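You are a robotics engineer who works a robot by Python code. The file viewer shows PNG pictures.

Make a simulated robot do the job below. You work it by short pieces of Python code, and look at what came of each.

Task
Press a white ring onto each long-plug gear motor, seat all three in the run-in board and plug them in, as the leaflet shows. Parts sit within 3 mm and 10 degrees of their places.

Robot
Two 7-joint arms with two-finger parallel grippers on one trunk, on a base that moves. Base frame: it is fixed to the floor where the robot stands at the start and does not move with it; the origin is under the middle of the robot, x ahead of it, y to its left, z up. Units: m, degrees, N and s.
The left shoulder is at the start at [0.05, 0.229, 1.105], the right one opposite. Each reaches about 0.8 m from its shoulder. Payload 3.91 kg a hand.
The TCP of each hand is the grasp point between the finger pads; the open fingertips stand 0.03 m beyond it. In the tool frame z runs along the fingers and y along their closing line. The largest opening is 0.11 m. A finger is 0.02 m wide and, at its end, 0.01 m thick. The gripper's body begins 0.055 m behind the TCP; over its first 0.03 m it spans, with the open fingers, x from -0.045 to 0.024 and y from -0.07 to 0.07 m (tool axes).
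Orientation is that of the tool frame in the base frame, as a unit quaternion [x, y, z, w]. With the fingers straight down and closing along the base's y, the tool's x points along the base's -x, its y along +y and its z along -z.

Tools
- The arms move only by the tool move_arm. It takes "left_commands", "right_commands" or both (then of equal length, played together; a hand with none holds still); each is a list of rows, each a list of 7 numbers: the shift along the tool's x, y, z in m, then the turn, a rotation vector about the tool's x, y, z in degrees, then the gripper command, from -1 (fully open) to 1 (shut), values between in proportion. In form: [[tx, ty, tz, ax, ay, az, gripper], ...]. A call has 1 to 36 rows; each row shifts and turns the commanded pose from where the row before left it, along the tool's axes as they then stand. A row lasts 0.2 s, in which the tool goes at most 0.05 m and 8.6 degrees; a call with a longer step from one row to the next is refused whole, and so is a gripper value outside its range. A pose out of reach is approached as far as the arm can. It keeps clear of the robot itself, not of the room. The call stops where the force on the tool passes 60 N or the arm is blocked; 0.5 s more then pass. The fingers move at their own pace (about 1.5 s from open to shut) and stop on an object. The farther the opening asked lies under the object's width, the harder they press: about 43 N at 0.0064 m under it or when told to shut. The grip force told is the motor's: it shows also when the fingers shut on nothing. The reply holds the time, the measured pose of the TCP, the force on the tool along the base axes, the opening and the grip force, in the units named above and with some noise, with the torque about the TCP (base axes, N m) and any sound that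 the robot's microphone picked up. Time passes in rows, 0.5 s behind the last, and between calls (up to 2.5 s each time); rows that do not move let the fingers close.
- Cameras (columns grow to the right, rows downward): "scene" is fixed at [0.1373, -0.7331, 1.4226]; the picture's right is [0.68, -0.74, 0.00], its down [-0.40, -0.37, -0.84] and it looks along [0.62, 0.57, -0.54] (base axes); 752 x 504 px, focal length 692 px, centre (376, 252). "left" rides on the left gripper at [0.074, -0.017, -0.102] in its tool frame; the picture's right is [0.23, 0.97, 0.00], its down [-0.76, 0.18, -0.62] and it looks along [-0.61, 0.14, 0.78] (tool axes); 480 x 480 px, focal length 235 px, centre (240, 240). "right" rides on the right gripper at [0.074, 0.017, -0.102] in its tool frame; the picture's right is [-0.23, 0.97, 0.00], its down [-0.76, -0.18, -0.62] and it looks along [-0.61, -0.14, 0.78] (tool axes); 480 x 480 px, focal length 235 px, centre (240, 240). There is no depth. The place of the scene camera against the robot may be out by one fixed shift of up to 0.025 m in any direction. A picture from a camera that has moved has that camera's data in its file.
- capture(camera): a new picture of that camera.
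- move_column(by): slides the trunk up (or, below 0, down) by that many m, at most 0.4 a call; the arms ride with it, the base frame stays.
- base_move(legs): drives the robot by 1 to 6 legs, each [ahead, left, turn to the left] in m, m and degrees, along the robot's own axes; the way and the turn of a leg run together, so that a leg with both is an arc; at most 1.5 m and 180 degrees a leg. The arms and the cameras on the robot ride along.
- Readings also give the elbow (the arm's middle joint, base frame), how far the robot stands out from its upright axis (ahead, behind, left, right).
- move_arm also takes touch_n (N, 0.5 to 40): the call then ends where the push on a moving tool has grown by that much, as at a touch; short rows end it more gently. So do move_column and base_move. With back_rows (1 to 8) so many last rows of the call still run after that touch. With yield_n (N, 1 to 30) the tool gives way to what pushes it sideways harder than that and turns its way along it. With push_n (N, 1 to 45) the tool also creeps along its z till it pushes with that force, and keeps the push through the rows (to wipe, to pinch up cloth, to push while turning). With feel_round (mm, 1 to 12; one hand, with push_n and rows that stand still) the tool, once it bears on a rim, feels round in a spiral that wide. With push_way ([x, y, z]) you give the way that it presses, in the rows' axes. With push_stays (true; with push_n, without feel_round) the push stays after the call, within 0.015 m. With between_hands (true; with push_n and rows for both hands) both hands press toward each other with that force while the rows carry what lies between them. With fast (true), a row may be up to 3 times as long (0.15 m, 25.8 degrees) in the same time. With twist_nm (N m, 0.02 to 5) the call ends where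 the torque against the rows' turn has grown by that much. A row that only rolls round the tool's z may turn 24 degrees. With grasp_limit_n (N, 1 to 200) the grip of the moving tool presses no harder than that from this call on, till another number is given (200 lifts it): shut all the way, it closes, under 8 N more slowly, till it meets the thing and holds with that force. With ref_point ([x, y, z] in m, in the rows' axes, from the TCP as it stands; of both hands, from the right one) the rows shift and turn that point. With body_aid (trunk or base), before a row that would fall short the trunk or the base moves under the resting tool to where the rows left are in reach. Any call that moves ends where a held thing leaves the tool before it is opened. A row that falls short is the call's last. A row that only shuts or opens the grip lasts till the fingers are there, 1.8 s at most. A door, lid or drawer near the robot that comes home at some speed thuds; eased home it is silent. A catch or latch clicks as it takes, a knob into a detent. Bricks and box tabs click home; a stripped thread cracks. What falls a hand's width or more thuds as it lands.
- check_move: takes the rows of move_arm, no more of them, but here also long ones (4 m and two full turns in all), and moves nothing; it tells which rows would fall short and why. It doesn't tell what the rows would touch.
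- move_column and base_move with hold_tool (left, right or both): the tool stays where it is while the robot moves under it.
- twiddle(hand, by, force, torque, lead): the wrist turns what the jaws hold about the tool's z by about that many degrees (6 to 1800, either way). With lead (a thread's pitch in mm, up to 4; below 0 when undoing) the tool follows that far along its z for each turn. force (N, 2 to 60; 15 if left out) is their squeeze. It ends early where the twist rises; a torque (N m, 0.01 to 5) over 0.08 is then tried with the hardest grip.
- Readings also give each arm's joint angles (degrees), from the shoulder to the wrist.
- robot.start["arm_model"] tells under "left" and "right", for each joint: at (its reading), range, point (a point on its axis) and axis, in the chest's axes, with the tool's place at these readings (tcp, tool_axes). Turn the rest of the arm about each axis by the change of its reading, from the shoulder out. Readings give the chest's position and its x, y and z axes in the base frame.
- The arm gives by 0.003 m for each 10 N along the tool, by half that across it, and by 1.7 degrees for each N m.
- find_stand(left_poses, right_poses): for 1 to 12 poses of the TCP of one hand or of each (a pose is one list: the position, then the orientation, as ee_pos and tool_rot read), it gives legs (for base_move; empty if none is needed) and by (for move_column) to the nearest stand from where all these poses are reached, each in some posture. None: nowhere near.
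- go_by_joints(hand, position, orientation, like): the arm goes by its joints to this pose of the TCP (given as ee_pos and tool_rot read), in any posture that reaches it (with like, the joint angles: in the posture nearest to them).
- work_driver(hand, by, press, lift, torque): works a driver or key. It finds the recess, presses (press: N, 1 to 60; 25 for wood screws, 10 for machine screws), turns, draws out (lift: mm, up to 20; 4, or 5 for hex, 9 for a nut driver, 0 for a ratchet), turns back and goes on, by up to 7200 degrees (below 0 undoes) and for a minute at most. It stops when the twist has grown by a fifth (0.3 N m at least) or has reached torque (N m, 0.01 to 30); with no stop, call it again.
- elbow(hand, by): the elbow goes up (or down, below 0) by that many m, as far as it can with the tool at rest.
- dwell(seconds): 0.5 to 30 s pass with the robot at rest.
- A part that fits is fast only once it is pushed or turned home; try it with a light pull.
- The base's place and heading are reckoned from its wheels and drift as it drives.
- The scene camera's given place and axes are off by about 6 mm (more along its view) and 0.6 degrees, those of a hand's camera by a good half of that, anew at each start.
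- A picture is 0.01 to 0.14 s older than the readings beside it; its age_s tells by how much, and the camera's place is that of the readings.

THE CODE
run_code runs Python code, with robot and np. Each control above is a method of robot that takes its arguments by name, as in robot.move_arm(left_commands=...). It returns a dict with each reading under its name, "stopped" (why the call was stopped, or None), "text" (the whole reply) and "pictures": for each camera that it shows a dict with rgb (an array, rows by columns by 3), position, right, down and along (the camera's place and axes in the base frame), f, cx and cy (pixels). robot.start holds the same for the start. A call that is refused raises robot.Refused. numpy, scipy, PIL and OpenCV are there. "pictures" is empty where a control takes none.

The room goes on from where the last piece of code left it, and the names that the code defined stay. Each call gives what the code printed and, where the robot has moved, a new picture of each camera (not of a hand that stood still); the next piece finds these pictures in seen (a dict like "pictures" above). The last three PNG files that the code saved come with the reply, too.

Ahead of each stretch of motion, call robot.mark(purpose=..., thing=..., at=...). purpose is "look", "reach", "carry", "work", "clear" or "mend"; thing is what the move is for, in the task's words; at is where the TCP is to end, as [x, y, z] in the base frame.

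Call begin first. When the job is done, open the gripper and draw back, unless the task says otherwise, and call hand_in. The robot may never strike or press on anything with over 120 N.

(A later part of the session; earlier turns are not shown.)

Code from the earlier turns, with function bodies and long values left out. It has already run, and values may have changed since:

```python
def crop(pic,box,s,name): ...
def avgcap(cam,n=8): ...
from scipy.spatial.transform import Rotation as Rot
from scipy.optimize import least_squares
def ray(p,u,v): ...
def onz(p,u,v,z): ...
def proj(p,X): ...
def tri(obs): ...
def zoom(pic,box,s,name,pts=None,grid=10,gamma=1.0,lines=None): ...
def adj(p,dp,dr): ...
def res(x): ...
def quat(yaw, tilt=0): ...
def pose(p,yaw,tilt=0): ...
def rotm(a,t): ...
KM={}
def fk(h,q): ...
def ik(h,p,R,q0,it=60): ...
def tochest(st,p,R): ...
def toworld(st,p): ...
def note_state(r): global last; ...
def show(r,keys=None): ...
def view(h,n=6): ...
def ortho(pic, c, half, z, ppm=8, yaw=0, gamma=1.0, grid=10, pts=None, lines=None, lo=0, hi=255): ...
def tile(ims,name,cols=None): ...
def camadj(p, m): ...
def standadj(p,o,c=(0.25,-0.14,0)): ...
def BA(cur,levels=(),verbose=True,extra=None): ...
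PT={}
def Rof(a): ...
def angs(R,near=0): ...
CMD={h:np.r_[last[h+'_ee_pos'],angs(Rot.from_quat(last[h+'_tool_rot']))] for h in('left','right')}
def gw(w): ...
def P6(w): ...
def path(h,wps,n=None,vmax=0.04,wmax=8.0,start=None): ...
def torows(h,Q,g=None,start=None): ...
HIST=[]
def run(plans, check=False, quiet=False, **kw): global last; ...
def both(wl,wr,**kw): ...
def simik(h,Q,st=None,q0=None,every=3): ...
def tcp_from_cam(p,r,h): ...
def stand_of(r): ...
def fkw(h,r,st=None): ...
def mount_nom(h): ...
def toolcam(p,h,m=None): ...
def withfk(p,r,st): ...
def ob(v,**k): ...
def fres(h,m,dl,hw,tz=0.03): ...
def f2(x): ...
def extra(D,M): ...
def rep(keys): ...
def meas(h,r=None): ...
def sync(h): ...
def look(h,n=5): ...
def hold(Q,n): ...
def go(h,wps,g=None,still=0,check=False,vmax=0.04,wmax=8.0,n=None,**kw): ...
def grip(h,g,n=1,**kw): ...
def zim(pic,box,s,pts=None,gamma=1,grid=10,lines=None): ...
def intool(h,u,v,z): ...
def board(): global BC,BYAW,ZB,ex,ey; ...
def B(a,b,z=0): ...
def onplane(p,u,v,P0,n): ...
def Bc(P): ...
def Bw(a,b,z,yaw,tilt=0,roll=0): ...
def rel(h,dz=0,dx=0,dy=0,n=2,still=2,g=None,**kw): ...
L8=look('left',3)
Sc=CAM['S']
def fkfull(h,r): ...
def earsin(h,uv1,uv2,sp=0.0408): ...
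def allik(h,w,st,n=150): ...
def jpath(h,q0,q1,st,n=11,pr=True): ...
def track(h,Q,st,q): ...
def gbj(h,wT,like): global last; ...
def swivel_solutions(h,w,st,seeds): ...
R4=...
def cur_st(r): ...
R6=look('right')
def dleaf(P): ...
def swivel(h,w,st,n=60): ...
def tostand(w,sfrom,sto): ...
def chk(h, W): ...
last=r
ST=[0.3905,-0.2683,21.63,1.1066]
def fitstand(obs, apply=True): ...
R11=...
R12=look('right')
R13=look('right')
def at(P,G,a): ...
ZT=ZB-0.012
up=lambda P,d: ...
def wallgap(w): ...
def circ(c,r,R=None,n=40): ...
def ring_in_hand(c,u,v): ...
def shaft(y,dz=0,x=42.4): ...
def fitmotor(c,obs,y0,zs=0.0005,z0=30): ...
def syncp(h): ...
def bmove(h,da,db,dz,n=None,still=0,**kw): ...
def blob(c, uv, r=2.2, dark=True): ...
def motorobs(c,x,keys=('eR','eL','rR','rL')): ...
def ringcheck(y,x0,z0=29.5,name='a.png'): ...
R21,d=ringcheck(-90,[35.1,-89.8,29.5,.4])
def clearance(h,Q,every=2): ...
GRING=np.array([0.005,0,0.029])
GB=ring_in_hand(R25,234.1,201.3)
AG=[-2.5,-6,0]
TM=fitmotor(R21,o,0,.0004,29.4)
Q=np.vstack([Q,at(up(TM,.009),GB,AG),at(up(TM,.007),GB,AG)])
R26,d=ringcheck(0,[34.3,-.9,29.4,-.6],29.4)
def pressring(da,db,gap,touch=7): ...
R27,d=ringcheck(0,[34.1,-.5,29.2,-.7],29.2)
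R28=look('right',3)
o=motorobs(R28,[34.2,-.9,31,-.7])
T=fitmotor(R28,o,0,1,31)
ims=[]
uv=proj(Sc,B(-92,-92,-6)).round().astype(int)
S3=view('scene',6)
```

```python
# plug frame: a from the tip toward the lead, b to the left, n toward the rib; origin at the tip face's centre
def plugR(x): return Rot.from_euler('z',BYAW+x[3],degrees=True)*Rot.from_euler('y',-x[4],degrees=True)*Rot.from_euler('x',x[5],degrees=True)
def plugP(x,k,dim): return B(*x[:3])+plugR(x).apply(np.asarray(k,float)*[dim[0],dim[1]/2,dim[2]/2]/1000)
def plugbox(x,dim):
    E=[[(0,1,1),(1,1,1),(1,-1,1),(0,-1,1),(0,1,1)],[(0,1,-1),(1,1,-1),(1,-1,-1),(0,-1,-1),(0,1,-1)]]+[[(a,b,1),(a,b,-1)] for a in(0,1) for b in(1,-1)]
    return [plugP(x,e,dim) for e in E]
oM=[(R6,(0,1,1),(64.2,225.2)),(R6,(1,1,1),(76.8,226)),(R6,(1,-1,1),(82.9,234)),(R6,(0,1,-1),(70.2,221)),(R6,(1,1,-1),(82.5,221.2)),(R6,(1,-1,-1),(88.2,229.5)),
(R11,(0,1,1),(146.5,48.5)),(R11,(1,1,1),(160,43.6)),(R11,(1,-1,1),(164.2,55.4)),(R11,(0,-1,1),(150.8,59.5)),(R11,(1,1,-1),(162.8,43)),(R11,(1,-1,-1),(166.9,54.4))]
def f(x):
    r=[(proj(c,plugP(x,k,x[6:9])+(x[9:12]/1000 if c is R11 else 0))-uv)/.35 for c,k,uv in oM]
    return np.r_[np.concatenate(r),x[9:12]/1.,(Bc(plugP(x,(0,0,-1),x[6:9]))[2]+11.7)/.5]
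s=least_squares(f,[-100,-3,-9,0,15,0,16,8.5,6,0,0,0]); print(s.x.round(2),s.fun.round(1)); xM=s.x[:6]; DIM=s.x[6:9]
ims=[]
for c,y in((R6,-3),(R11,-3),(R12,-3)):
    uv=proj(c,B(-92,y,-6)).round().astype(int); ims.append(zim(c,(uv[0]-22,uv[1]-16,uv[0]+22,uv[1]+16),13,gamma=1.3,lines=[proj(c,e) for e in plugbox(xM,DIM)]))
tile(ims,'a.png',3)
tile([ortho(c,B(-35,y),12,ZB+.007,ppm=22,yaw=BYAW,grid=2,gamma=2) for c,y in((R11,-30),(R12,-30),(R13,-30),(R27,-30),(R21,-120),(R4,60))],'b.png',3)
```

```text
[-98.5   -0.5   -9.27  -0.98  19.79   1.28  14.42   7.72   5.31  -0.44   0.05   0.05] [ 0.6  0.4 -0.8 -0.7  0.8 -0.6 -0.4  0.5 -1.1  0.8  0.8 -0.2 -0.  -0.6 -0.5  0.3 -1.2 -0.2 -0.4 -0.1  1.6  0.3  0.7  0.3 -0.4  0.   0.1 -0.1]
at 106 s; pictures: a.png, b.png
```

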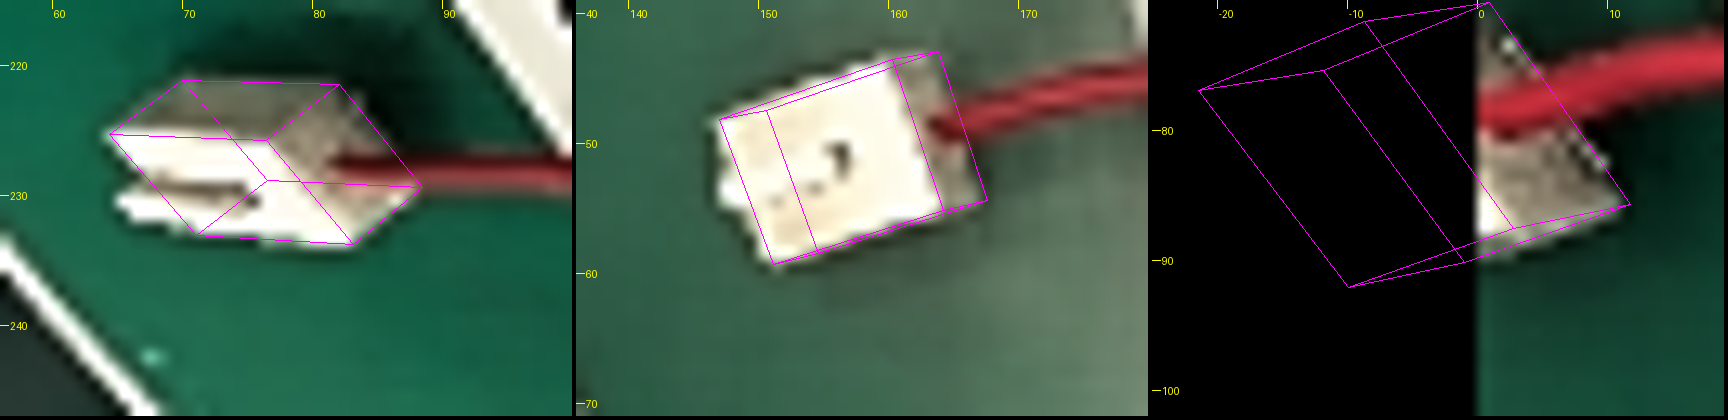

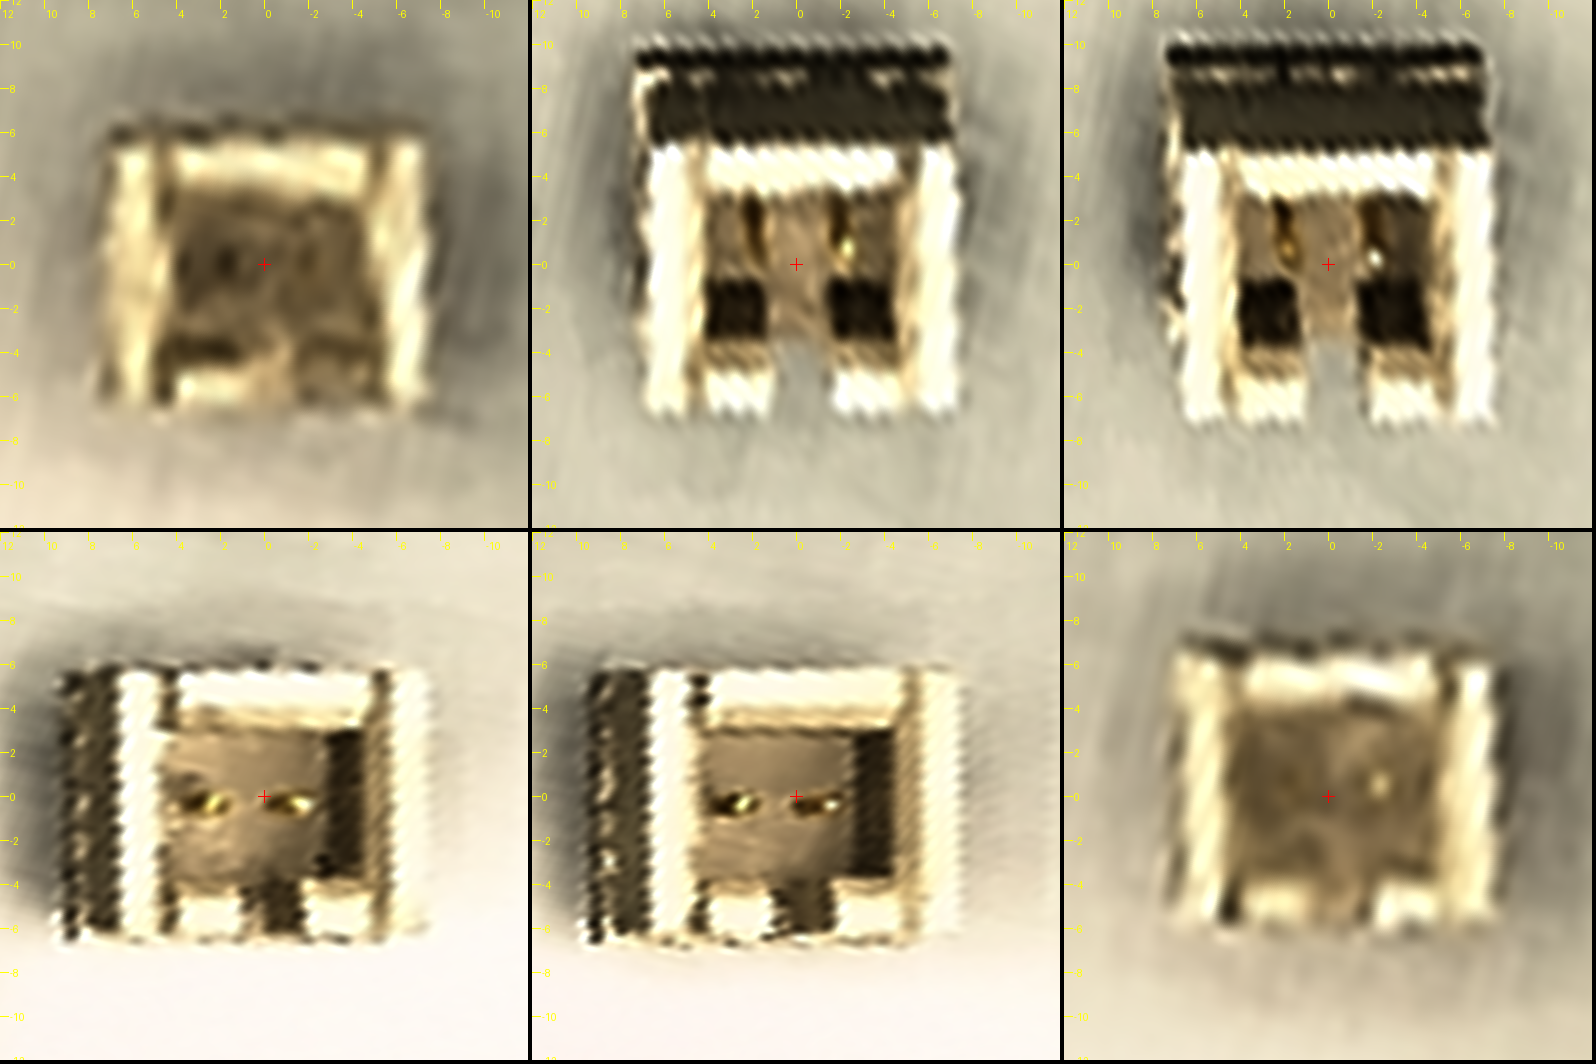

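```python
stn=cur_st(last); YP=-180+BYAW; AL=65
def insertpose(y,dz=0,al=AL): return at(B(-35,y-30,2+dz),np.array([-.0152,0,.0325]),[YP,al,0])
W=[[0.732,-0.5315,0.90,YP],[0.732,-0.5315,0.83,YP],[0.73,-0.3,0.92,YP],Bw(47,90,66,YP)]
for y in(90,0,-90): W+=[Bw(-82,y,60,YP),Bw(-82,y,22,YP,-5),Bw(-70,y-15,55,YP,30),insertpose(y,15),insertpose(y),insertpose(y)+[-.03,0,.03,0,0,0]]
for SC in([0.16,-0.13,21.3,stn[3]],[0.19,-0.10,10,stn[3]],[0.17,-0.08,10,stn[3]],[0.19,-0.06,0,stn[3]]):
    print('stand',SC); chk('right',[tostand(w,SC,stn) for w in W])
    q=last['right_joint angles']; a=tostand(CMD['right'],stn,SC)
    for i,w in enumerate(W):
        q,e=track('right',path('right',[w],start=a),SC,q); a=P6(w)
        if i in(1,3,5,8,14,17,20): print('  ',a.round(3),q.round(),round(e,4),toworld(SC,fk('right',q)[2][3]).round(3))
```

```text
stand [0.16, -0.13, 21.3, 1.1027]
rows of the waypoints [4, 5, 6, 7, 8, 9, 10, 11, 12, 13, 15, 16, 17, 18, 19, 20, 22, 23, 24, 25, 26, 27]
right hand would fall short: row 25, 26, 27 (row 25: joint 3, 4, 5 at its end (1 is at the shoulder); short by 0.008 m and 12.0 degrees; the last pose is in reach with the trunk moved by 0.05 m; with body_aid the robot looks for a place from which the rows are in reach)
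   [   0.732   -0.532    0.83  -182.553    0.       0.   ] [ 72.  84. -86.  79. -89.  77.  19.] 0.0 [ 0.446 -0.593  1.089]
   [   0.741   -0.058    0.877 -182.553    0.       0.   ] [ 82.  24. -84.  69. -98.  91.  68.] 0.0 [ 0.598 -0.323  1.067]
   [   0.613   -0.052    0.833 -182.553   -5.       0.   ] [ 76.  29. -85.  95. -98.  89.  89.] 0.0 [ 0.592 -0.351  1.034]
   [   0.635   -0.084    0.841 -182.553   65.       0.   ] [  82.   22. -120.  117. -163.  108.  130.] 0.0 [ 0.596 -0.31   1.054]
   [   0.631   -0.173    0.841 -182.553   65.       0.   ] [  95.   28. -140.  130. -163.  104.  144.] 0.0 [ 0.599 -0.35   1.113]
   [   0.605   -0.232    0.833 -182.553   -5.       0.   ] [ 109.   57. -130.  117.  -85.   65.   78.] 0.0 [ 0.546 -0.494  1.151]
   [   0.627   -0.263    0.841 -182.553   65.       0.   ] [ 101.   38. -146.  137. -163.  103.  144.] 0.0409 [ 0.589 -0.403  1.134]
stand [0.19, -0.1, 10, 1.1027]
rows of the waypoints [3, 4, 5, 6, 7, 8, 9, 10, 11, 12, 14, 15, 16, 17, 18, 19, 21, 22, 23, 24, 25, 26]
right hand would fall short: row 24, 25, 26 (row 24: joint 3, 5 at its end (1 is at the shoulder); short by 0.009 m and 12.0 degrees; the last pose is in reach with the trunk moved by 0.05 m; with body_aid the robot looks for a place from which the rows are in reach)
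   [   0.732   -0.532    0.83  -182.553    0.       0.   ] [ 73.  72. -82.  75. -93.  80.  16.] 0.0001 [ 0.44  -0.581  1.071]
   [   0.741   -0.058    0.877 -182.553    0.       0.   ] [ 82.  13. -84.  67. -99.  91.  65.] 0.0 [ 0.587 -0.316  1.064]
   [   0.613   -0.052    0.833 -182.553   -5.       0.   ] [ 75.  19. -86.  94. -99.  90.  87.] 0.0001 [ 0.578 -0.35   1.027]
   [   0.635   -0.084    0.841 -182.553   65.       0.   ] [  84.   12. -122.  117. -163.  106.  130.] 0.0 [ 0.587 -0.311  1.062]
   [   0.631   -0.173    0.841 -182.553   65.       0.   ] [  97.   17. -141.  129. -163.  101.  146.] 0.0 [ 0.588 -0.345  1.126]
   [   0.605   -0.232    0.833 -182.553   -5.       0.   ] [ 111.   44. -132.  115.  -81.   61.   75.] 0.0 [ 0.535 -0.478  1.174]
   [   0.627   -0.263    0.841 -182.553   65.       0.   ] [ 103.   28. -146.  136. -163.   99.  144.] 0.0423 [ 0.574 -0.401  1.148]
stand [0.17, -0.08, 10, 1.1027]
rows of the waypoints [3, 4, 5, 6, 7, 8, 9, 10, 11, 12, 14, 15, 16, 17, 18, 19, 21, 22, 23, 24, 25, 26]
right hand would fall short: row 24, 25, 26 (row 24: joint 3, 5 at its end (1 is at the shoulder); short by 0.01 m and 14.0 degrees; another posture of the arm reaches the last pose; with body_aid the robot looks for a place from which the rows are in reach)
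   [   0.732   -0.532    0.83  -182.553    0.       0.   ] [ 74.  68. -82.  66. -93.  81.  10.] 0.0001 [ 0.436 -0.55   1.067]
   [   0.741   -0.058    0.877 -182.553    0.       0.   ] [ 82.  15. -83.  64. -99.  91.  61.] 0.0 [ 0.567 -0.303  1.065]
   [   0.613   -0.052    0.833 -182.553   -5.       0.   ] [ 75.  22. -85.  93. -99.  90.  82.] 0.0001 [ 0.557 -0.345  1.029]
   [   0.635   -0.084    0.841 -182.553   65.       0.   ] [  88.   15. -126.  117. -163.  101.  131.] 0.0 [ 0.568 -0.309  1.079]
   [   0.631   -0.173    0.841 -182.553   65.       0.   ] [ 102.   19. -146.  129. -163.   95.  148.] 0.0035 [ 0.564 -0.332  1.148]
   [   0.605   -0.232    0.833 -182.553   -5.       0.   ] [ 119.   40. -144.  112.  -73.   53.   66.] 0.0 [ 0.512 -0.445  1.206]
   [   0.627   -0.263    0.841 -182.553   65.       0.   ] [ 105.   33. -146.  134. -163.   93.  139.] 0.0529 [ 0.543 -0.409  1.157]
stand [0.19, -0.06, 0, 1.1027]
rows of the waypoints [3, 4, 5, 6, 7, 8, 9, 10, 11, 12, 14, 15, 16, 17, 18, 19, 21, 22, 23, 24, 25, 26]
right hand would fall short: row 24, 25, 26 (row 24: joint 3, 5 at its end (1 is at the shoulder); short by 0.009 m and 14.0 degrees; another posture of the arm reaches the last pose; with body_aid the robot looks for a place from which the rows are in reach)
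   [   0.732   -0.532    0.83  -182.553    0.       0.   ] [ 75.  54. -80.  57. -96.  84.   6.] 0.0001 [ 0.434 -0.527  1.056]
   [   0.741   -0.058    0.877 -182.553    0.       0.   ] [  82.    4.  -83.   58. -100.   91.   56.] 0.0 [ 0.548 -0.289  1.064]
   [   0.613   -0.052    0.833 -182.553   -5.       0.   ] [  75.   13.  -86.   89. -100.   92.   78.] 0.0001 [ 0.536 -0.339  1.024]
   [   0.635   -0.084    0.841 -182.553   65.       0.   ] [  90.    7. -127.  116. -163.   97.  131.] 0.0 [ 0.55  -0.31   1.088]
   [   0.631   -0.173    0.841 -182.553   65.       0.   ] [ 104.    9. -146.  126. -163.   90.  148.] 0.0045 [ 0.543 -0.327  1.16 ]
   [   0.605   -0.232    0.833 -182.553   -5.       0.   ] [ 118.   28. -143.  107.  -67.   50.   60.] 0.0 [ 0.495 -0.423  1.219]
   [   0.627   -0.263    0.841 -182.553   65.       0.   ] [ 107.   24. -146.  132. -163.   87.  140.] 0.052 [ 0.52  -0.405  1.173]
at 106 s; pictures: scene
```

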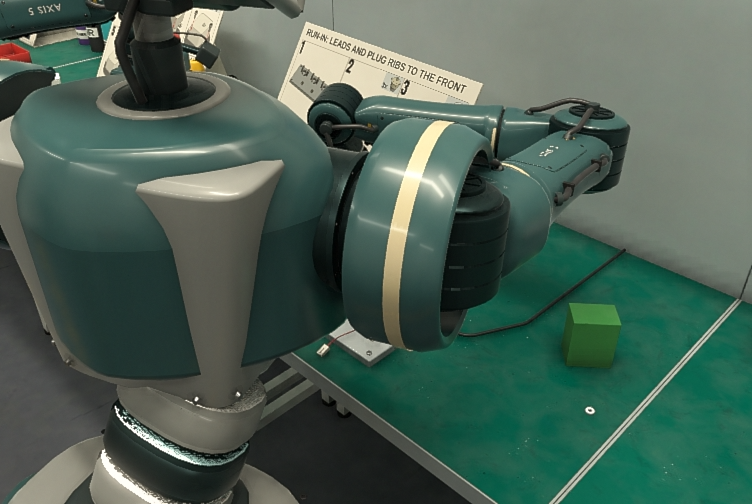

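```python
def margin(h,q): r_=KM[h]['rng']; return np.minimum(q-r_[:,0],r_[:,1]-q)
def ikn(h,p,R,q,it=12):
    # inverse kinematics with a pull away from the joint limits
    r_=KM[h]['rng']
    for k in range(it):
        q,e=ik(h,p,R,q,it=15)
        pp,RR,pts,axs=fk(h,q); J=np.vstack([np.cross(axs,pp-pts).T,axs.T]); n=np.linalg.svd(J)[2][-1]
        g=np.exp(-(q-r_[:,0])/12)-np.exp(-(r_[:,1]-q)/12); q=q+n*np.clip(25*(n@g),-6,6)
    return ik(h,p,R,q)
KEY=[P6(w) for w in([0.732,-0.5315,0.83,YP],Bw(47,90,66,YP),Bw(-82,90,22,YP,-5),insertpose(90),Bw(-82,-90,22,YP,-5),insertpose(-90))]
seeds=[[73,72,-82,75,-93,80,16],[82,13,-84,67,-99,91,65],[75,19,-86,94,-99,90,87],[84,12,-110,117,-150,100,130],[80,44,-90,115,-90,80,75],[90,28,-110,130,-150,99,130]]
out=[]
for bx in(0.10,0.14,0.18):
  for by in(-0.16,-0.10,-0.04):
    for hd in(5,21):
      for z in(1.0,0.95):
        ms=[]
        for w,sd in zip(KEY,seeds):
            q,e=ikn('right',*tochest([bx,by,hd,z],w[:3],Rof(w[3:]).as_matrix()),np.array(sd,float),6); ms.append(-1 if e>1e-3 else margin('right',q).min())
        out.append((min(ms),bx,by,hd,z,np.round(ms)))
out.sort(key=lambda a:-a[0])
for o_ in out[:12]: print(o_)
```

```text
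(np.float64(5.9976113171561), 0.14, -0.1, 5, 0.95, array([16., 13., 19., 22., 20.,  6.]))
(np.float64(5.6583139760138295), 0.18, -0.16, 5, 1.0, array([21., 12., 22., 17., 25.,  6.]))
(np.float64(4.555599442220796), 0.1, -0.16, 21, 0.95, array([14., 14., 18., 19., 18.,  5.]))
(np.float64(3.458158004842886), 0.14, -0.04, 5, 0.95, array([16., 15., 19., 18., 18.,  3.]))
(np.float64(3.430656867128363), 0.18, -0.16, 5, 0.95, array([15.,  9., 20., 17., 22.,  3.]))
(np.float64(1.0), 0.14, -0.1, 5, 1.0, array([21., 17., 22., 18., 24.,  1.]))
(np.float64(0.9996904880669035), 0.1, -0.1, 21, 0.95, array([13., 14., 18., 19., 16.,  1.]))
(np.float64(0.8219755015549595), 0.1, -0.16, 21, 1.0, array([20., 18., 21., 20., 23.,  1.]))
(-1, 0.1, -0.16, 5, 1.0, array([21., -1., 18., 19., 24.,  5.]))
(-1, 0.1, -0.16, 5, 0.95, array([16., -1., 17., 23., 20., 12.]))
(-1, 0.1, -0.1, 5, 1.0, array([21., -1., 21., 16., 23.,  1.]))
(-1, 0.1, -0.1, 5, 0.95, array([17., -1., 18., 20., 20.,  7.]))
at 106 s; pictures: none, as the robot has not moved
```

```python
out=[]
for bx in(0.06,0.10,0.14):
  for by in(-0.30,-0.24,-0.18):
    for hd in(0,21.3):
      for z in(1.10,1.03):
        ms=[]
        for w,sd in zip(KEY[2:],seeds[2:]):
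            q,e=ikn('right',*tochest([bx,by,hd,z],w[:3],Rof(w[3:]).as_matrix()),np.array(sd,float),6); ms.append(-1 if e>1e-3 else margin('right',q).min())
        out.append((min(ms),bx,by,hd,z,np.round(ms)))
out.sort(key=lambda a:-a[0])
for o_ in out[:14]: print(o_)
rF=np.array([0.7316,-0.5316,ZT+.0015]); AF=[YP,-7,0]
TL=B(42.5,89.5,37.8)
p=CMD['right']
W=[p+[0,0,.02,0,0,0],[0.735,-0.30,0.94,-70,-6],[0.735,-0.46,0.93,-150,-7],at(up(rF,.04),GRING,AF),at(rF,GRING,AF),[0.735,-0.48,0.92,*AF],[0.735,-0.2,0.925,*AF],at(up(TL,.02),GRING,AF),at(TL,GRING,AF)]
chk('right',W); clearance('right',path('right',W),3); simik('right',path('right',W),every=4);
```

```text
(np.float64(13.361824253597504), 0.14, -0.3, 21.3, 1.03, array([18., 17., 27., 13.]))
(np.float64(12.808224935978659), 0.1, -0.3, 21.3, 1.03, array([13., 19., 27., 15.]))
(np.float64(11.559648071103993), 0.14, -0.3, 21.3, 1.1, array([17., 14., 33., 12.]))
(np.float64(10.757353311055908), 0.14, -0.24, 21.3, 1.03, array([23., 16., 27., 11.]))
(np.float64(9.258082779643303), 0.1, -0.3, 21.3, 1.1, array([11., 16., 32.,  9.]))
(np.float64(7.943068938466411), 0.1, -0.24, 21.3, 1.03, array([23., 22., 26.,  8.]))
(np.float64(6.5868149157958555), 0.06, -0.24, 21.3, 1.03, array([22., 20., 26.,  7.]))
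(np.float64(5.784763932614169), 0.14, -0.18, 0, 1.03, array([10., 14., 27.,  6.]))
(np.float64(4.77260496419143), 0.14, -0.24, 21.3, 1.1, array([28., 19., 33.,  5.]))
(np.float64(2.8738467335454914), 0.1, -0.24, 21.3, 1.1, array([28., 17., 32.,  3.]))
(np.float64(2.385181688405474), 0.1, -0.18, 0, 1.03, array([ 2., 15., 26.,  5.]))
(np.float64(1.9133507510012748), 0.06, -0.24, 21.3, 1.1, array([23., 16., 32.,  2.]))
(np.float64(1.0), 0.06, -0.18, 21.3, 1.03, array([22., 17., 25.,  1.]))
(np.float64(1.0), 0.1, -0.18, 21.3, 1.03, array([23., 19., 26.,  1.]))
rows of the waypoints [1, 3, 5, 6, 7, 8, 9, 10, 11]
every row is in reach
0 [ 0.733 -0.149  0.886 -2.5   -6.   ] forearm 124 wrist 152 cam 195 body 103 wall 321 [ 0.829 -0.426  1.069] 0.0
3 [  0.734  -0.19    0.927 -20.637  -6.   ] forearm 150 wrist 167 cam 204 body 106 wall 314 [ 0.832 -0.459  1.087] 0.0
6 [  0.735  -0.244   0.937 -44.222  -6.   ] forearm 170 wrist 166 cam 183 body 85 wall 294 [ 0.829 -0.508  1.09 ] 0.0
9 [  0.735  -0.295   0.94  -67.808  -6.   ] forearm 185 wrist 170 cam 151 body 97 wall 280 [ 0.816 -0.562  1.091] 0.0
12 [  0.735  -0.344   0.939 -91.392  -6.176] forearm 196 wrist 181 cam 123 body 131 wall 278 [ 0.791 -0.616  1.093] 0.0
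15 [   0.735   -0.39     0.937 -114.974   -6.593] forearm 215 wrist 200 cam 125 body 196 wall 288 [ 0.753 -0.669  1.095] 0.0
18 [   0.735   -0.436    0.933 -138.557   -6.944] forearm 243 wrist 228 cam 169 body 221 wall 307 [ 0.7   -0.716  1.099] 0.0
21 [   0.734   -0.486    0.922 -162.142   -7.   ] forearm 284 wrist 269 cam 244 body 238 wall 333 [ 0.631 -0.753  1.107] 0.0
24 [   0.73    -0.532    0.862 -182.553   -7.   ] forearm 320 wrist 305 cam 320 body 270 wall 357 [ 0.578 -0.767  1.118] 0.0
27 [   0.734   -0.495    0.908 -182.553   -7.   ] forearm 295 wrist 280 cam 285 body 240 wall 355 [ 0.612 -0.759  1.109] 0.0
30 [   0.735   -0.382    0.923 -182.553   -7.   ] forearm 210 wrist 195 cam 178 body 147 wall 360 [ 0.74  -0.683  1.092] 0.0
33 [   0.735   -0.264    0.925 -182.553   -7.   ] forearm 149 wrist 134 cam 77 body 101 wall 366 [ 0.816 -0.559  1.084] 0.0
36 [   0.735   -0.147    0.923 -182.553   -7.   ] forearm 116 wrist 132 cam 49 body 105 wall 372 [ 0.831 -0.438  1.083] 0.0
39 [   0.735   -0.058    0.887 -182.553   -7.   ] forearm 91 wrist 123 cam 41 body 95 wall 376 [ 0.812 -0.355  1.068] 0.0
40 [   0.735   -0.058    0.878 -182.553   -7.   ] forearm 88 wrist 119 cam 36 body 90 wall 376 [ 0.811 -0.356  1.064] 0.0
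0 [ 0.733 -0.149  0.886 -2.5   -6.     0.   ] [  83.   18.  -89.  113. -101.   94.  -61.] 0.0 [ 0.829 -0.426  1.069]
4 [  0.734  -0.208   0.931 -28.498  -6.      0.   ] [ 87.  28. -83. 123. -93. 101. -35.] 0.0 [ 0.832 -0.474  1.088]
8 [  0.735  -0.278   0.939 -59.946  -6.      0.   ] [ 87.  40. -81. 132. -88. 103.  -7.] 0.0 [ 0.822 -0.543  1.091]
12 [  0.735  -0.344   0.939 -91.392  -6.176   0.   ] [ 86.  55. -79. 138. -84. 102.  16.] 0.0 [ 0.791 -0.616  1.093]
16 [   0.735   -0.405    0.936 -122.835   -6.732    0.   ] [ 85.  71. -79. 142. -82. 101.  35.] 0.0 [ 0.738 -0.686  1.096]
20 [   0.735   -0.469    0.928 -154.279   -7.       0.   ] [ 83.  90. -80. 143. -82.  97.  49.] 0.0 [ 0.656 -0.742  1.104]
24 [   0.73    -0.532    0.862 -182.553   -7.       0.   ] [ 75. 105. -91. 140. -93.  81.  59.] 0.0 [ 0.578 -0.767  1.118]
28 [   0.735   -0.461    0.921 -182.553   -7.       0.   ] [ 83.  90. -81. 142. -82.  93.  76.] 0.0 [ 0.653 -0.744  1.103]
32 [   0.735   -0.304    0.925 -182.553   -7.       0.   ] [ 84.  52. -81. 132. -83.  94. 105.] 0.0 [ 0.799 -0.601  1.085]
36 [   0.735   -0.147    0.923 -182.553   -7.       0.   ] [ 86.  21. -84. 107. -86.  93. 111.] 0.0 [ 0.831 -0.438  1.083]
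40 [   0.735   -0.058    0.878 -182.553   -7.       0.   ] [ 83.   5. -88.  87. -91.  89. 106.] 0.0 [ 0.811 -0.356  1.064]
at 106 s; pictures: scene
```

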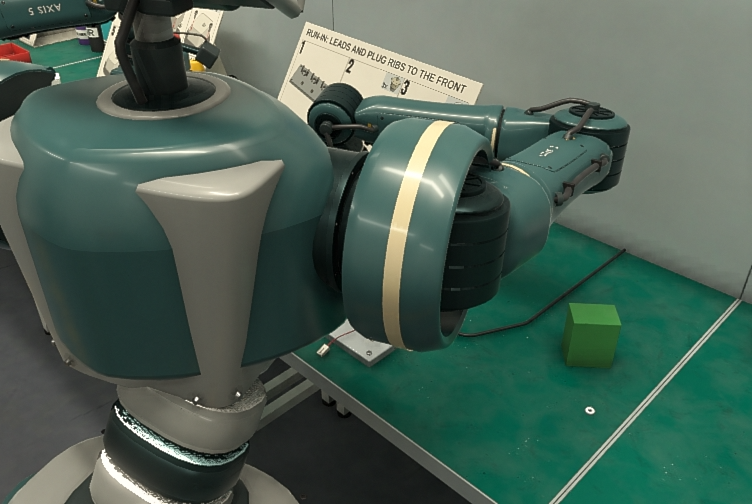

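```python
out=[]
for bx in(0.15,0.18,0.21):
  for by in(-0.31,-0.28,-0.25):
    for hd in(21.3,30):
      for z in(1.03,0.99):
        ms=[]
        for w,sd in zip(KEY,seeds):
            q,e=ikn('right',*tochest([bx,by,hd,z],w[:3],Rof(w[3:]).as_matrix()),np.array(sd,float),6); ms.append(-1 if e>1e-3 else margin('right',q).min())
        out.append((min(ms),bx,by,hd,z,np.round(ms)))
out.sort(key=lambda a:-a[0])
for o_ in out[:10]: print(o_)
W=[[0.732,-0.5315,0.90,YP],[0.732,-0.5315,0.83,YP],[0.73,-0.3,0.92,YP],Bw(38,90,66,YP)]
for y in(90,0,-90): W+=[Bw(-82,y,60,YP),Bw(-82,y,22,YP,-5),Bw(-70,y-15,55,YP,30),insertpose(y,15),insertpose(y),insertpose(y)+[-.03,0,.03,0,0,0]]
for SC in([0.18,-0.28,21.3,1.03],[0.18,-0.28,21.3,0.99]):
    print('stand',SC); chk('right',[tostand(w,SC,stn) for w in W])
    q=np.array(seeds[0],float); a=P6(W[0])
    for i,w in enumerate(W):
        q,e=track('right',path('right',[w],start=a),SC,q); a=P6(w)
        if i in(1,3,5,8,14,17,20,21): print('  ',a.round(3),q.round(),round(e,4),toworld(SC,fk('right',q)[2][3]).round(3))
```

```text
(np.float64(11.014169224898893), 0.15, -0.25, 21.3, 1.03, array([25., 17., 23., 16., 27., 11.]))
(np.float64(9.312096884121217), 0.18, -0.28, 21.3, 0.99, array([19., 12., 21., 13., 25.,  9.]))
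(np.float64(9.273602962077277), 0.21, -0.31, 21.3, 1.03, array([25., 10., 19., 10., 29.,  9.]))
(np.float64(8.779166139394533), 0.18, -0.28, 21.3, 1.03, array([25., 14., 24., 13., 28.,  9.]))
(np.float64(8.284865131853849), 0.15, -0.25, 21.3, 0.99, array([19., 15., 21., 15., 24.,  8.]))
(np.float64(8.118068574027433), 0.15, -0.31, 30, 1.03, array([26., 17., 23., 14., 27.,  8.]))
(np.float64(7.863361374296687), 0.18, -0.31, 30, 0.99, array([20., 17., 21., 12., 25.,  8.]))
(np.float64(7.767452363112753), 0.21, -0.28, 21.3, 1.03, array([25., 20., 24., 11., 28.,  8.]))
(np.float64(7.654579915669496), 0.21, -0.31, 21.3, 0.99, array([19.,  8., 19., 10., 26., 12.]))
(np.float64(7.303857224714278), 0.18, -0.25, 21.3, 1.03, array([25., 21., 24., 13., 28.,  7.]))
stand [0.18, -0.28, 21.3, 1.03]
rows of the waypoints [4, 5, 6, 7, 8, 9, 10, 11, 12, 13, 15, 16, 17, 18, 19, 20, 22, 23, 24, 25, 26, 27]
every row is in reach
   [   0.732   -0.532    0.83  -182.553    0.       0.   ] [ 79.  77. -79.  99. -92.  91.  46.] 0.0 [ 0.499 -0.721  1.017]
   [   0.732   -0.058    0.877 -182.553    0.       0.   ] [ 91.  -7. -82.  34. -96.  96.  64.] 0.0 [ 0.574 -0.312  1.04 ]
   [   0.613   -0.052    0.833 -182.553   -5.       0.   ] [ 84.   1. -82.  68. -94.  95.  90.] 0.0001 [ 0.593 -0.351  0.999]
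   [   0.635   -0.084    0.841 -182.553   65.       0.   ] [  94.   -4. -114.   95. -141.  105.  127.] 0.0001 [ 0.581 -0.324  1.044]
   [   0.631   -0.173    0.841 -182.553   65.       0.   ] [  93.   10. -114.  115. -146.  112.  130.] 0.0001 [ 0.61  -0.398  1.038]
   [   0.605   -0.232    0.833 -182.553   -5.       0.   ] [ 90.  36. -91. 107. -86.  88.  95.] 0.0001 [ 0.615 -0.534  1.029]
   [   0.627   -0.263    0.841 -182.553   65.       0.   ] [  96.   24. -121.  132. -151.  113.  135.] 0.0 [ 0.62  -0.471  1.051]
   [   0.597   -0.263    0.871 -182.553   65.       0.   ] [ 106.   17. -123.  137. -137.  114.  145.] 0.0001 [ 0.609 -0.437  1.105]
stand [0.18, -0.28, 21.3, 0.99]
rows of the waypoints [4, 5, 6, 7, 8, 9, 10, 11, 12, 13, 15, 16, 17, 18, 19, 20, 22, 23, 24, 25, 26, 27]
every row is in reach
   [   0.732   -0.532    0.83  -182.553    0.       0.   ] [ 83.  77. -77.  99. -90.  97.  46.] 0.0 [ 0.501 -0.72   0.984]
   [   0.732   -0.058    0.877 -182.553    0.       0.   ] [ 95.  -8. -81.  31. -95.  99.  63.] 0.0 [ 0.568 -0.305  1.022]
   [   0.613   -0.052    0.833 -182.553   -5.       0.   ] [ 87.   1. -79.  67. -91.  99.  90.] 0.0001 [ 0.593 -0.349  0.98 ]
   [   0.635   -0.084    0.841 -182.553   65.       0.   ] [  99.   -3. -111.   97. -137.  106.  124.] 0.0001 [ 0.581 -0.33   1.031]
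   [   0.631   -0.173    0.841 -182.553   65.       0.   ] [  98.   11. -110.  118. -142.  113.  127.] 0.0001 [ 0.61  -0.404  1.024]
   [   0.605   -0.232    0.833 -182.553   -5.       0.   ] [ 93.  36. -88. 107. -81.  93.  95.] 0.0001 [ 0.615 -0.533  1.005]
   [   0.627   -0.263    0.841 -182.553   65.       0.   ] [ 101.   25. -116.  135. -145.  114.  132.] 0.0 [ 0.617 -0.481  1.038]
   [   0.597   -0.263    0.871 -182.553   65.       0.   ] [ 111.   20. -117.  139. -132.  114.  140.] 0.0001 [ 0.603 -0.454  1.091]
at 106 s; pictures: scene
```

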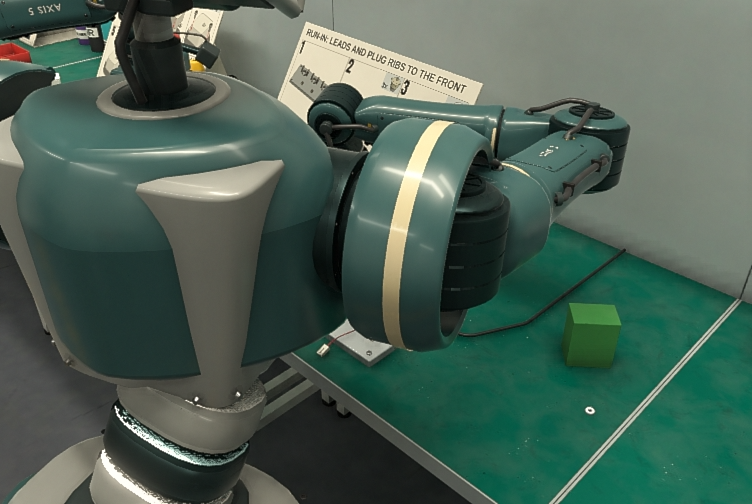

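```python
SC=[0.165,-0.27,21.3,1.04]
r=chk('right',[tostand(w,SC,stn) for w in W]); assert 'every row' in r['text']
robot.mark(purpose='clear',thing='white ring',at=[0.72,-0.17,0.97])
a=CMD['right']-[0,0,.001,0,0,0]
run({'right':(np.array([a,a]),[1.0,gw(.014)])},quiet=True)
Q=path('right',[CMD['right']+[0,0,.025,0,0,0],[0.728,-0.17,0.975,-20,-4]]); g=np.interp(np.arange(len(Q)),[1,3],[gw(.014),gw(.021)])
run({'right':(Q,g)})
R30=look('right')
def drive(SN):
    global last,ST
    s0=list(ST); r0=last; th=SN[2]-s0[2]; d=np.array(SN[:2])-s0[:2]; a=np.radians(s0[2]+th/2); k=np.sinc(np.radians(th/2)/np.pi)
    leg=[float((d[0]*np.cos(a)+d[1]*np.sin(a))/k),float((-d[0]*np.sin(a)+d[1]*np.cos(a))/k),float(th)]
    r=robot.base_move(legs=[leg]); last=r; HIST.append(r)
    a0,a1=stand_of(r0),stand_of(r); dd=Rot.from_euler('z',s0[2]-a0[2],degrees=True).apply([a1[0]-a0[0],a1[1]-a0[1],0])
    ST=[s0[0]+dd[0],s0[1]+dd[1],s0[2]+a1[2]-a0[2],a1[3]]
    for h in CMD: CMD[h]=tostand(CMD[h],s0[:3]+[0],ST[:3]+[0])
    print('leg',leg,'stand',ST,r['stopped'])
robot.mark(purpose='reach',thing='white ring',at=[0.732,-0.5316,0.83])
drive(SC)
dz=SC[3]-last['chest position'][2]; r=robot.move_column(by=float(dz)); last=r; HIST.append(r)
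for h in CMD: CMD[h][2]+=dz
show(r); print(r['chest position'],meas('right')-CMD['right'])
```

```text
rows of the waypoints [4, 5, 6, 7, 8, 9, 10, 11, 12, 13, 15, 16, 17, 18, 19, 20, 22, 23, 24, 25, 26, 27]
every row is in reach
right rows 6 meas-cmd [ 0.88 -2.1  -0.47 -0.03 -0.02 -0.09]
t 108.8 stopped None
right [ 0.7267 -0.1703  0.9748] ypr [-19.7   -4.07   0.01] F [0.0, -0.5, 0.4] M [0.0, 0.01, 0.0] w 0.021 gf 0.2 q [93.8, 21.4, -81.9, 115.9, -85.5, 99.8, -43.9] elb [0.8301, -0.4399, 1.1277]
  | right joints allow a turn about the tool's z of: [220.0, -120.0]
leg [-0.212838281478037, 0.07944094882415842, -0.003832289505222519] stand [np.float64(0.16754851983153393), np.float64(-0.2673472728654384), np.float64(20.91758142710584), 1.1032] None
t 112.1 stopped None
left [0.392  0.1007 0.9391] ypr [108.81   0.39   0.15] F [0.4, -0.4, -0.8] M [-0.02, 0.0, 0.0] w 0.0499 gf 0.1 q [113.7, 68.1, -98.3, 126.4, -74.5, 95.7, -34.0] elb [0.1398, 0.2646, 1.0937]
right [ 0.5023 -0.1755  0.911 ] ypr [-20.17  -3.96   0.01] F [-0.4, 0.6, -0.5] M [0.0, 0.01, -0.01] w 0.021 gf 0.2 q [93.5, 21.4, -81.8, 115.8, -85.5, 99.9, -44.0] elb [0.6035, -0.4465, 1.0631]
[0.1654, -0.2715, 1.0398] [ 0.0008 -0.0022 -0.0008 -0.0117  0.1872  0.0911]
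at 112 s; pictures: scene, right, left
```

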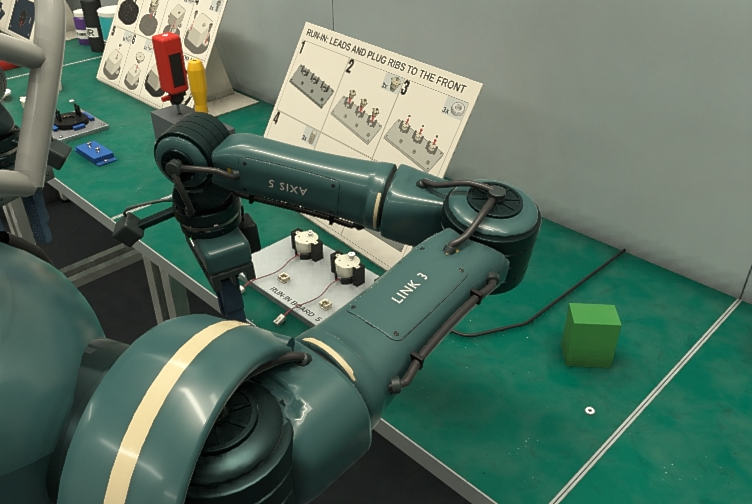

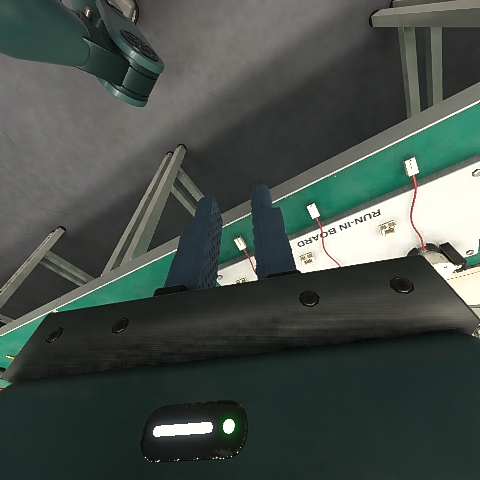

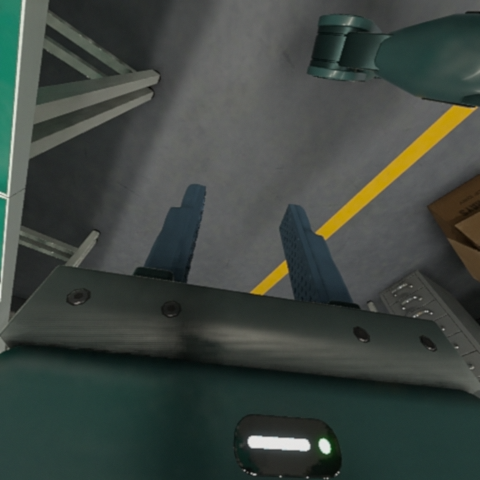

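```python
R31=look('right')
P=np.array([B(-35,60,7),B(-35,-30,7),B(-35,-120,7),PT['sFL']])
zoom(R31,(225,145,480,275),6,'a.png',pts=proj(R31,P),gamma=1.5); print(proj(R31,P))
```

```text
[[388.8766 230.24  ]
 [307.275  261.2646]
 [241.7487 286.1774]
 [477.0686 171.694 ]]
at 112 s; pictures: a.png
```

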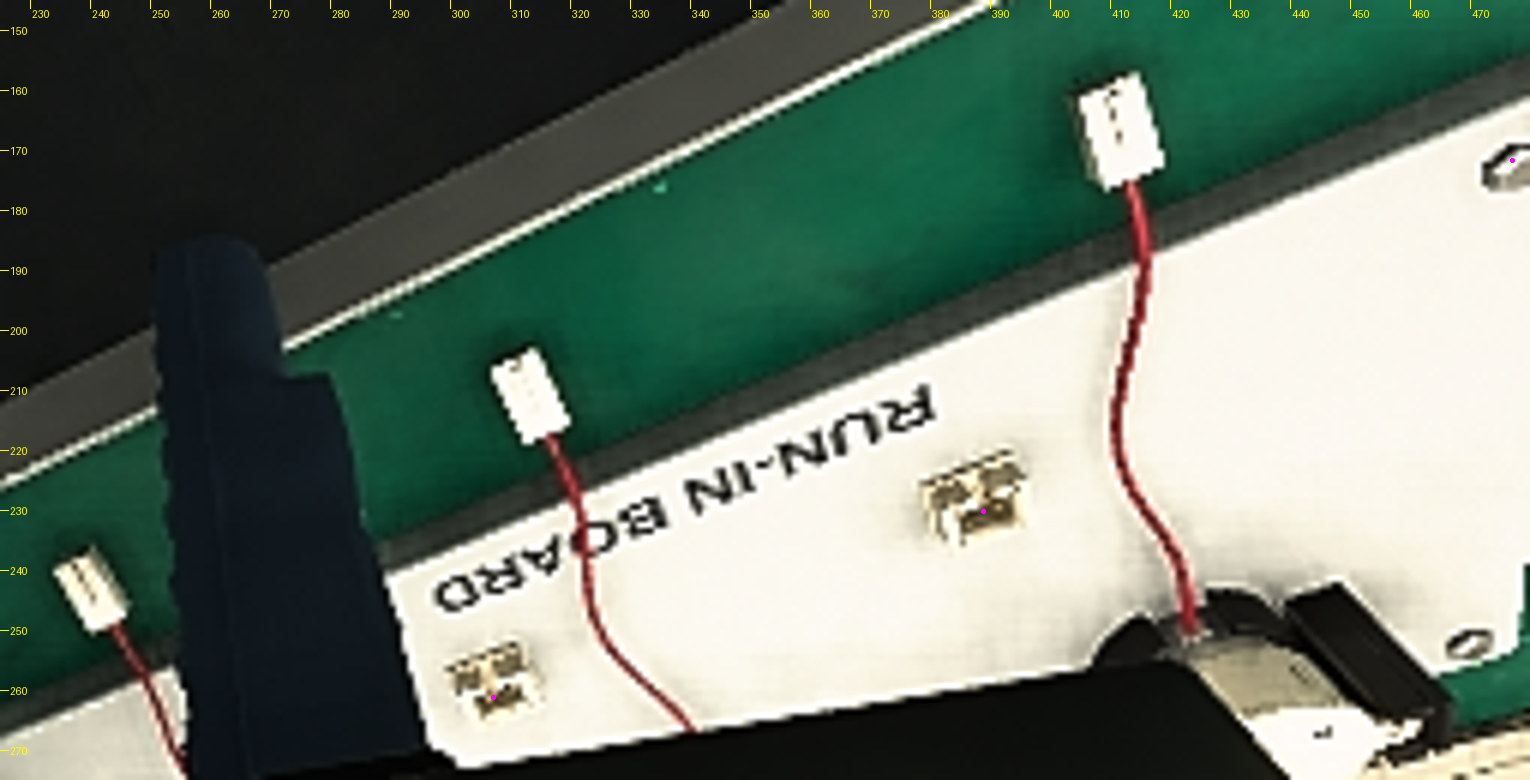

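```python
def fitstand(obs):
    c=(ST[0],ST[1],0)
    def f(o): return np.r_[np.concatenate([(proj(standadj(p,o,c),X)-uv)/.5 for p,X,uv in obs]),o/[.004,.004,.008]]
    s=least_squares(f,np.zeros(3),x_scale=.001,loss='soft_l1'); print('stand shift',s.x[:2]*1000,np.degrees(s.x[2]),'res px',(s.fun[:-3]*.5).round(1))
    s0=list(ST); ST[0]+=s.x[0];ST[1]+=s.x[1];ST[2]+=np.degrees(s.x[2])
    for h in CMD: CMD[h]=tostand(CMD[h],s0,ST)
fitstand([(R31,B(-35.2,60,7),(389.5,230.3)),(R31,B(-35.2,-30,7),(308.2,261)),(R31,PT['sFL'],(476.5,172.5)),(R31,PT['sBL'],(470,252.2))])
R31=look('right')
AF=[YP,0,0]; GRING=np.array([0.004,0,0.0285]); rF=np.array([0.7316,-0.5316,ZT+.002])
WPS=[[0.60,-0.34,0.93,-90,-2],at(up(rF,.05)+[-.015,.02,0],GRING,[YP+8,0,0]),at(up(rF,.016),GRING,AF)]
Q=hold(path('right',WPS),1); r=run({'right':(Q,None)},check=True)
if 'every row' in r['text']:
    run({'right':(Q,None)})
    R32=look('right'); print(R32['tcp'])
    tile([zim(R32,(190,150,290,250),7),ortho(R32,rF,12,ZT+.0035,ppm=29,grid=2)],'a.png')
```

```text
stand shift [-0.7076 -0.4644] 0.029065474658748796 res px [-0.3  0.2 -0.6  0.5  0.9 -0.2  0.1  0.1]
every row is in reach
right rows 24 meas-cmd [-0.23 -2.78 -3.19 -0.22 -0.2  -0.16]
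t 117.1 stopped None
right [ 0.7273 -0.534   0.8439] ypr [177.48  -0.22   0.23] F [0.7, -0.1, 0.6] M [-0.01, -0.02, -0.01] w 0.021 gf 0.0 q [87.1, 77.1, -87.9, 95.9, -90.7, 89.6, 42.5] elb [0.485, -0.7114, 1.0367]
  | right joints allow a turn about the tool's z of: [130.0, -210.0]
[ 0.7274 -0.5342  0.8424]
at 117 s; pictures: scene, right, a.png
```

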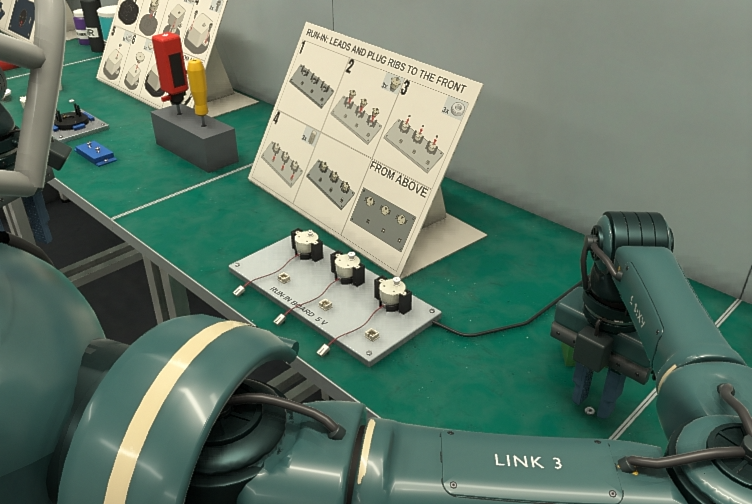

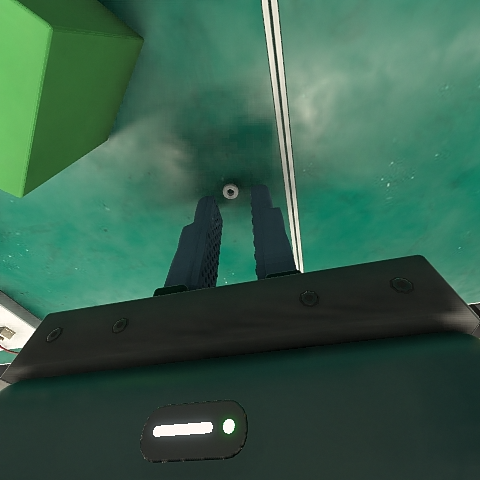

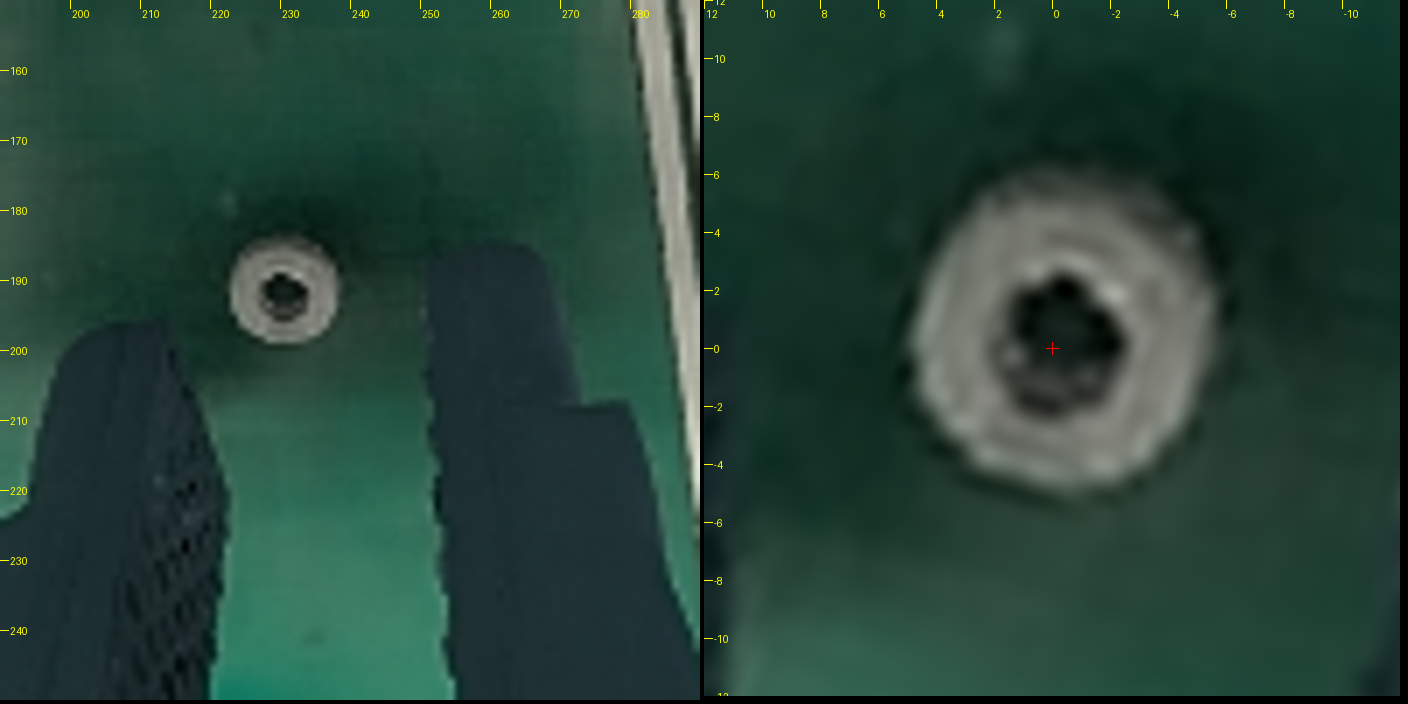

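```python
CMD['right'][:3]+=0.6*(meas('right')-CMD['right'])[:3]
rF=np.array([0.7316,-0.5319,ZT+.002])
go('right',[at(up(rF,.007),GRING,AF),at(up(rF,.003),GRING,AF),at(up(rF,-.005),GRING,AF)],vmax=0.003,touch_n=3); CMD['right'][3:]=AF
R33=look('right',3); cz=(R33['tcp']+R33['Rt'].apply([.0097,0,.03]))[2]; print('corner z',cz)
if last['stopped'] and cz<0.8015:
    grip('right',1.0,grasp_limit_n=35)
R34=look('right')
want=R34['tcp']+R34['Rt'].apply(GRING)+[0,0,.0015]
tile([zim(c,(195,165,275,235),10,gamma=.7,lines=[proj(R34,circ(want,.005)),proj(R34,circ(want,.0025))]) for c in(R33,R34)],'a.png')
```

```text
right rows 9 meas-cmd [ 1.86 -0.07  4.65 -0.19 -0.12 -0.11]
t 119.4 stopped stopped in row 9 (right hand): the force on the tool changed by as much as was asked; the commanded pose now lies on the row's line, as far along as the tool got
right [ 0.7302 -0.5317  0.8313] ypr [177.59  -0.22   0.23] F [-0.2, -0.3, 0.2] M [0.01, -0.03, 0.03] w 0.021 gf 0.0 q [85.5, 76.5, -88.3, 95.4, -91.3, 87.6, 42.6] elb [0.485, -0.7108, 1.032]
  | right joints allow a turn about the tool's z of: [130.0, -210.0]
  | stopped in row 9 (right hand): the force on the tool changed by as much as was asked; the commanded pose now lies on the row's line, as far along as the tool got
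corner z 0.7992414975221239
right rows 1 meas-cmd [ 0.27 -0.38 -0.02 -0.2  -0.13 -0.1 ]
t 120.3 stopped None
right [ 0.7305 -0.5322  0.8313] ypr [177.59  -0.22   0.23] F [-0.6, 0.1, 0.5] M [0.0, 0.02, 0.0] w 0.009 gf 33.4 q [85.4, 76.5, -88.2, 95.3, -91.3, 87.6, 42.5] elb [0.485, -0.7108, 1.032]
  | right joints allow a turn about the tool's z of: [130.0, -210.0]
at 120 s; pictures: scene, right, a.png
```

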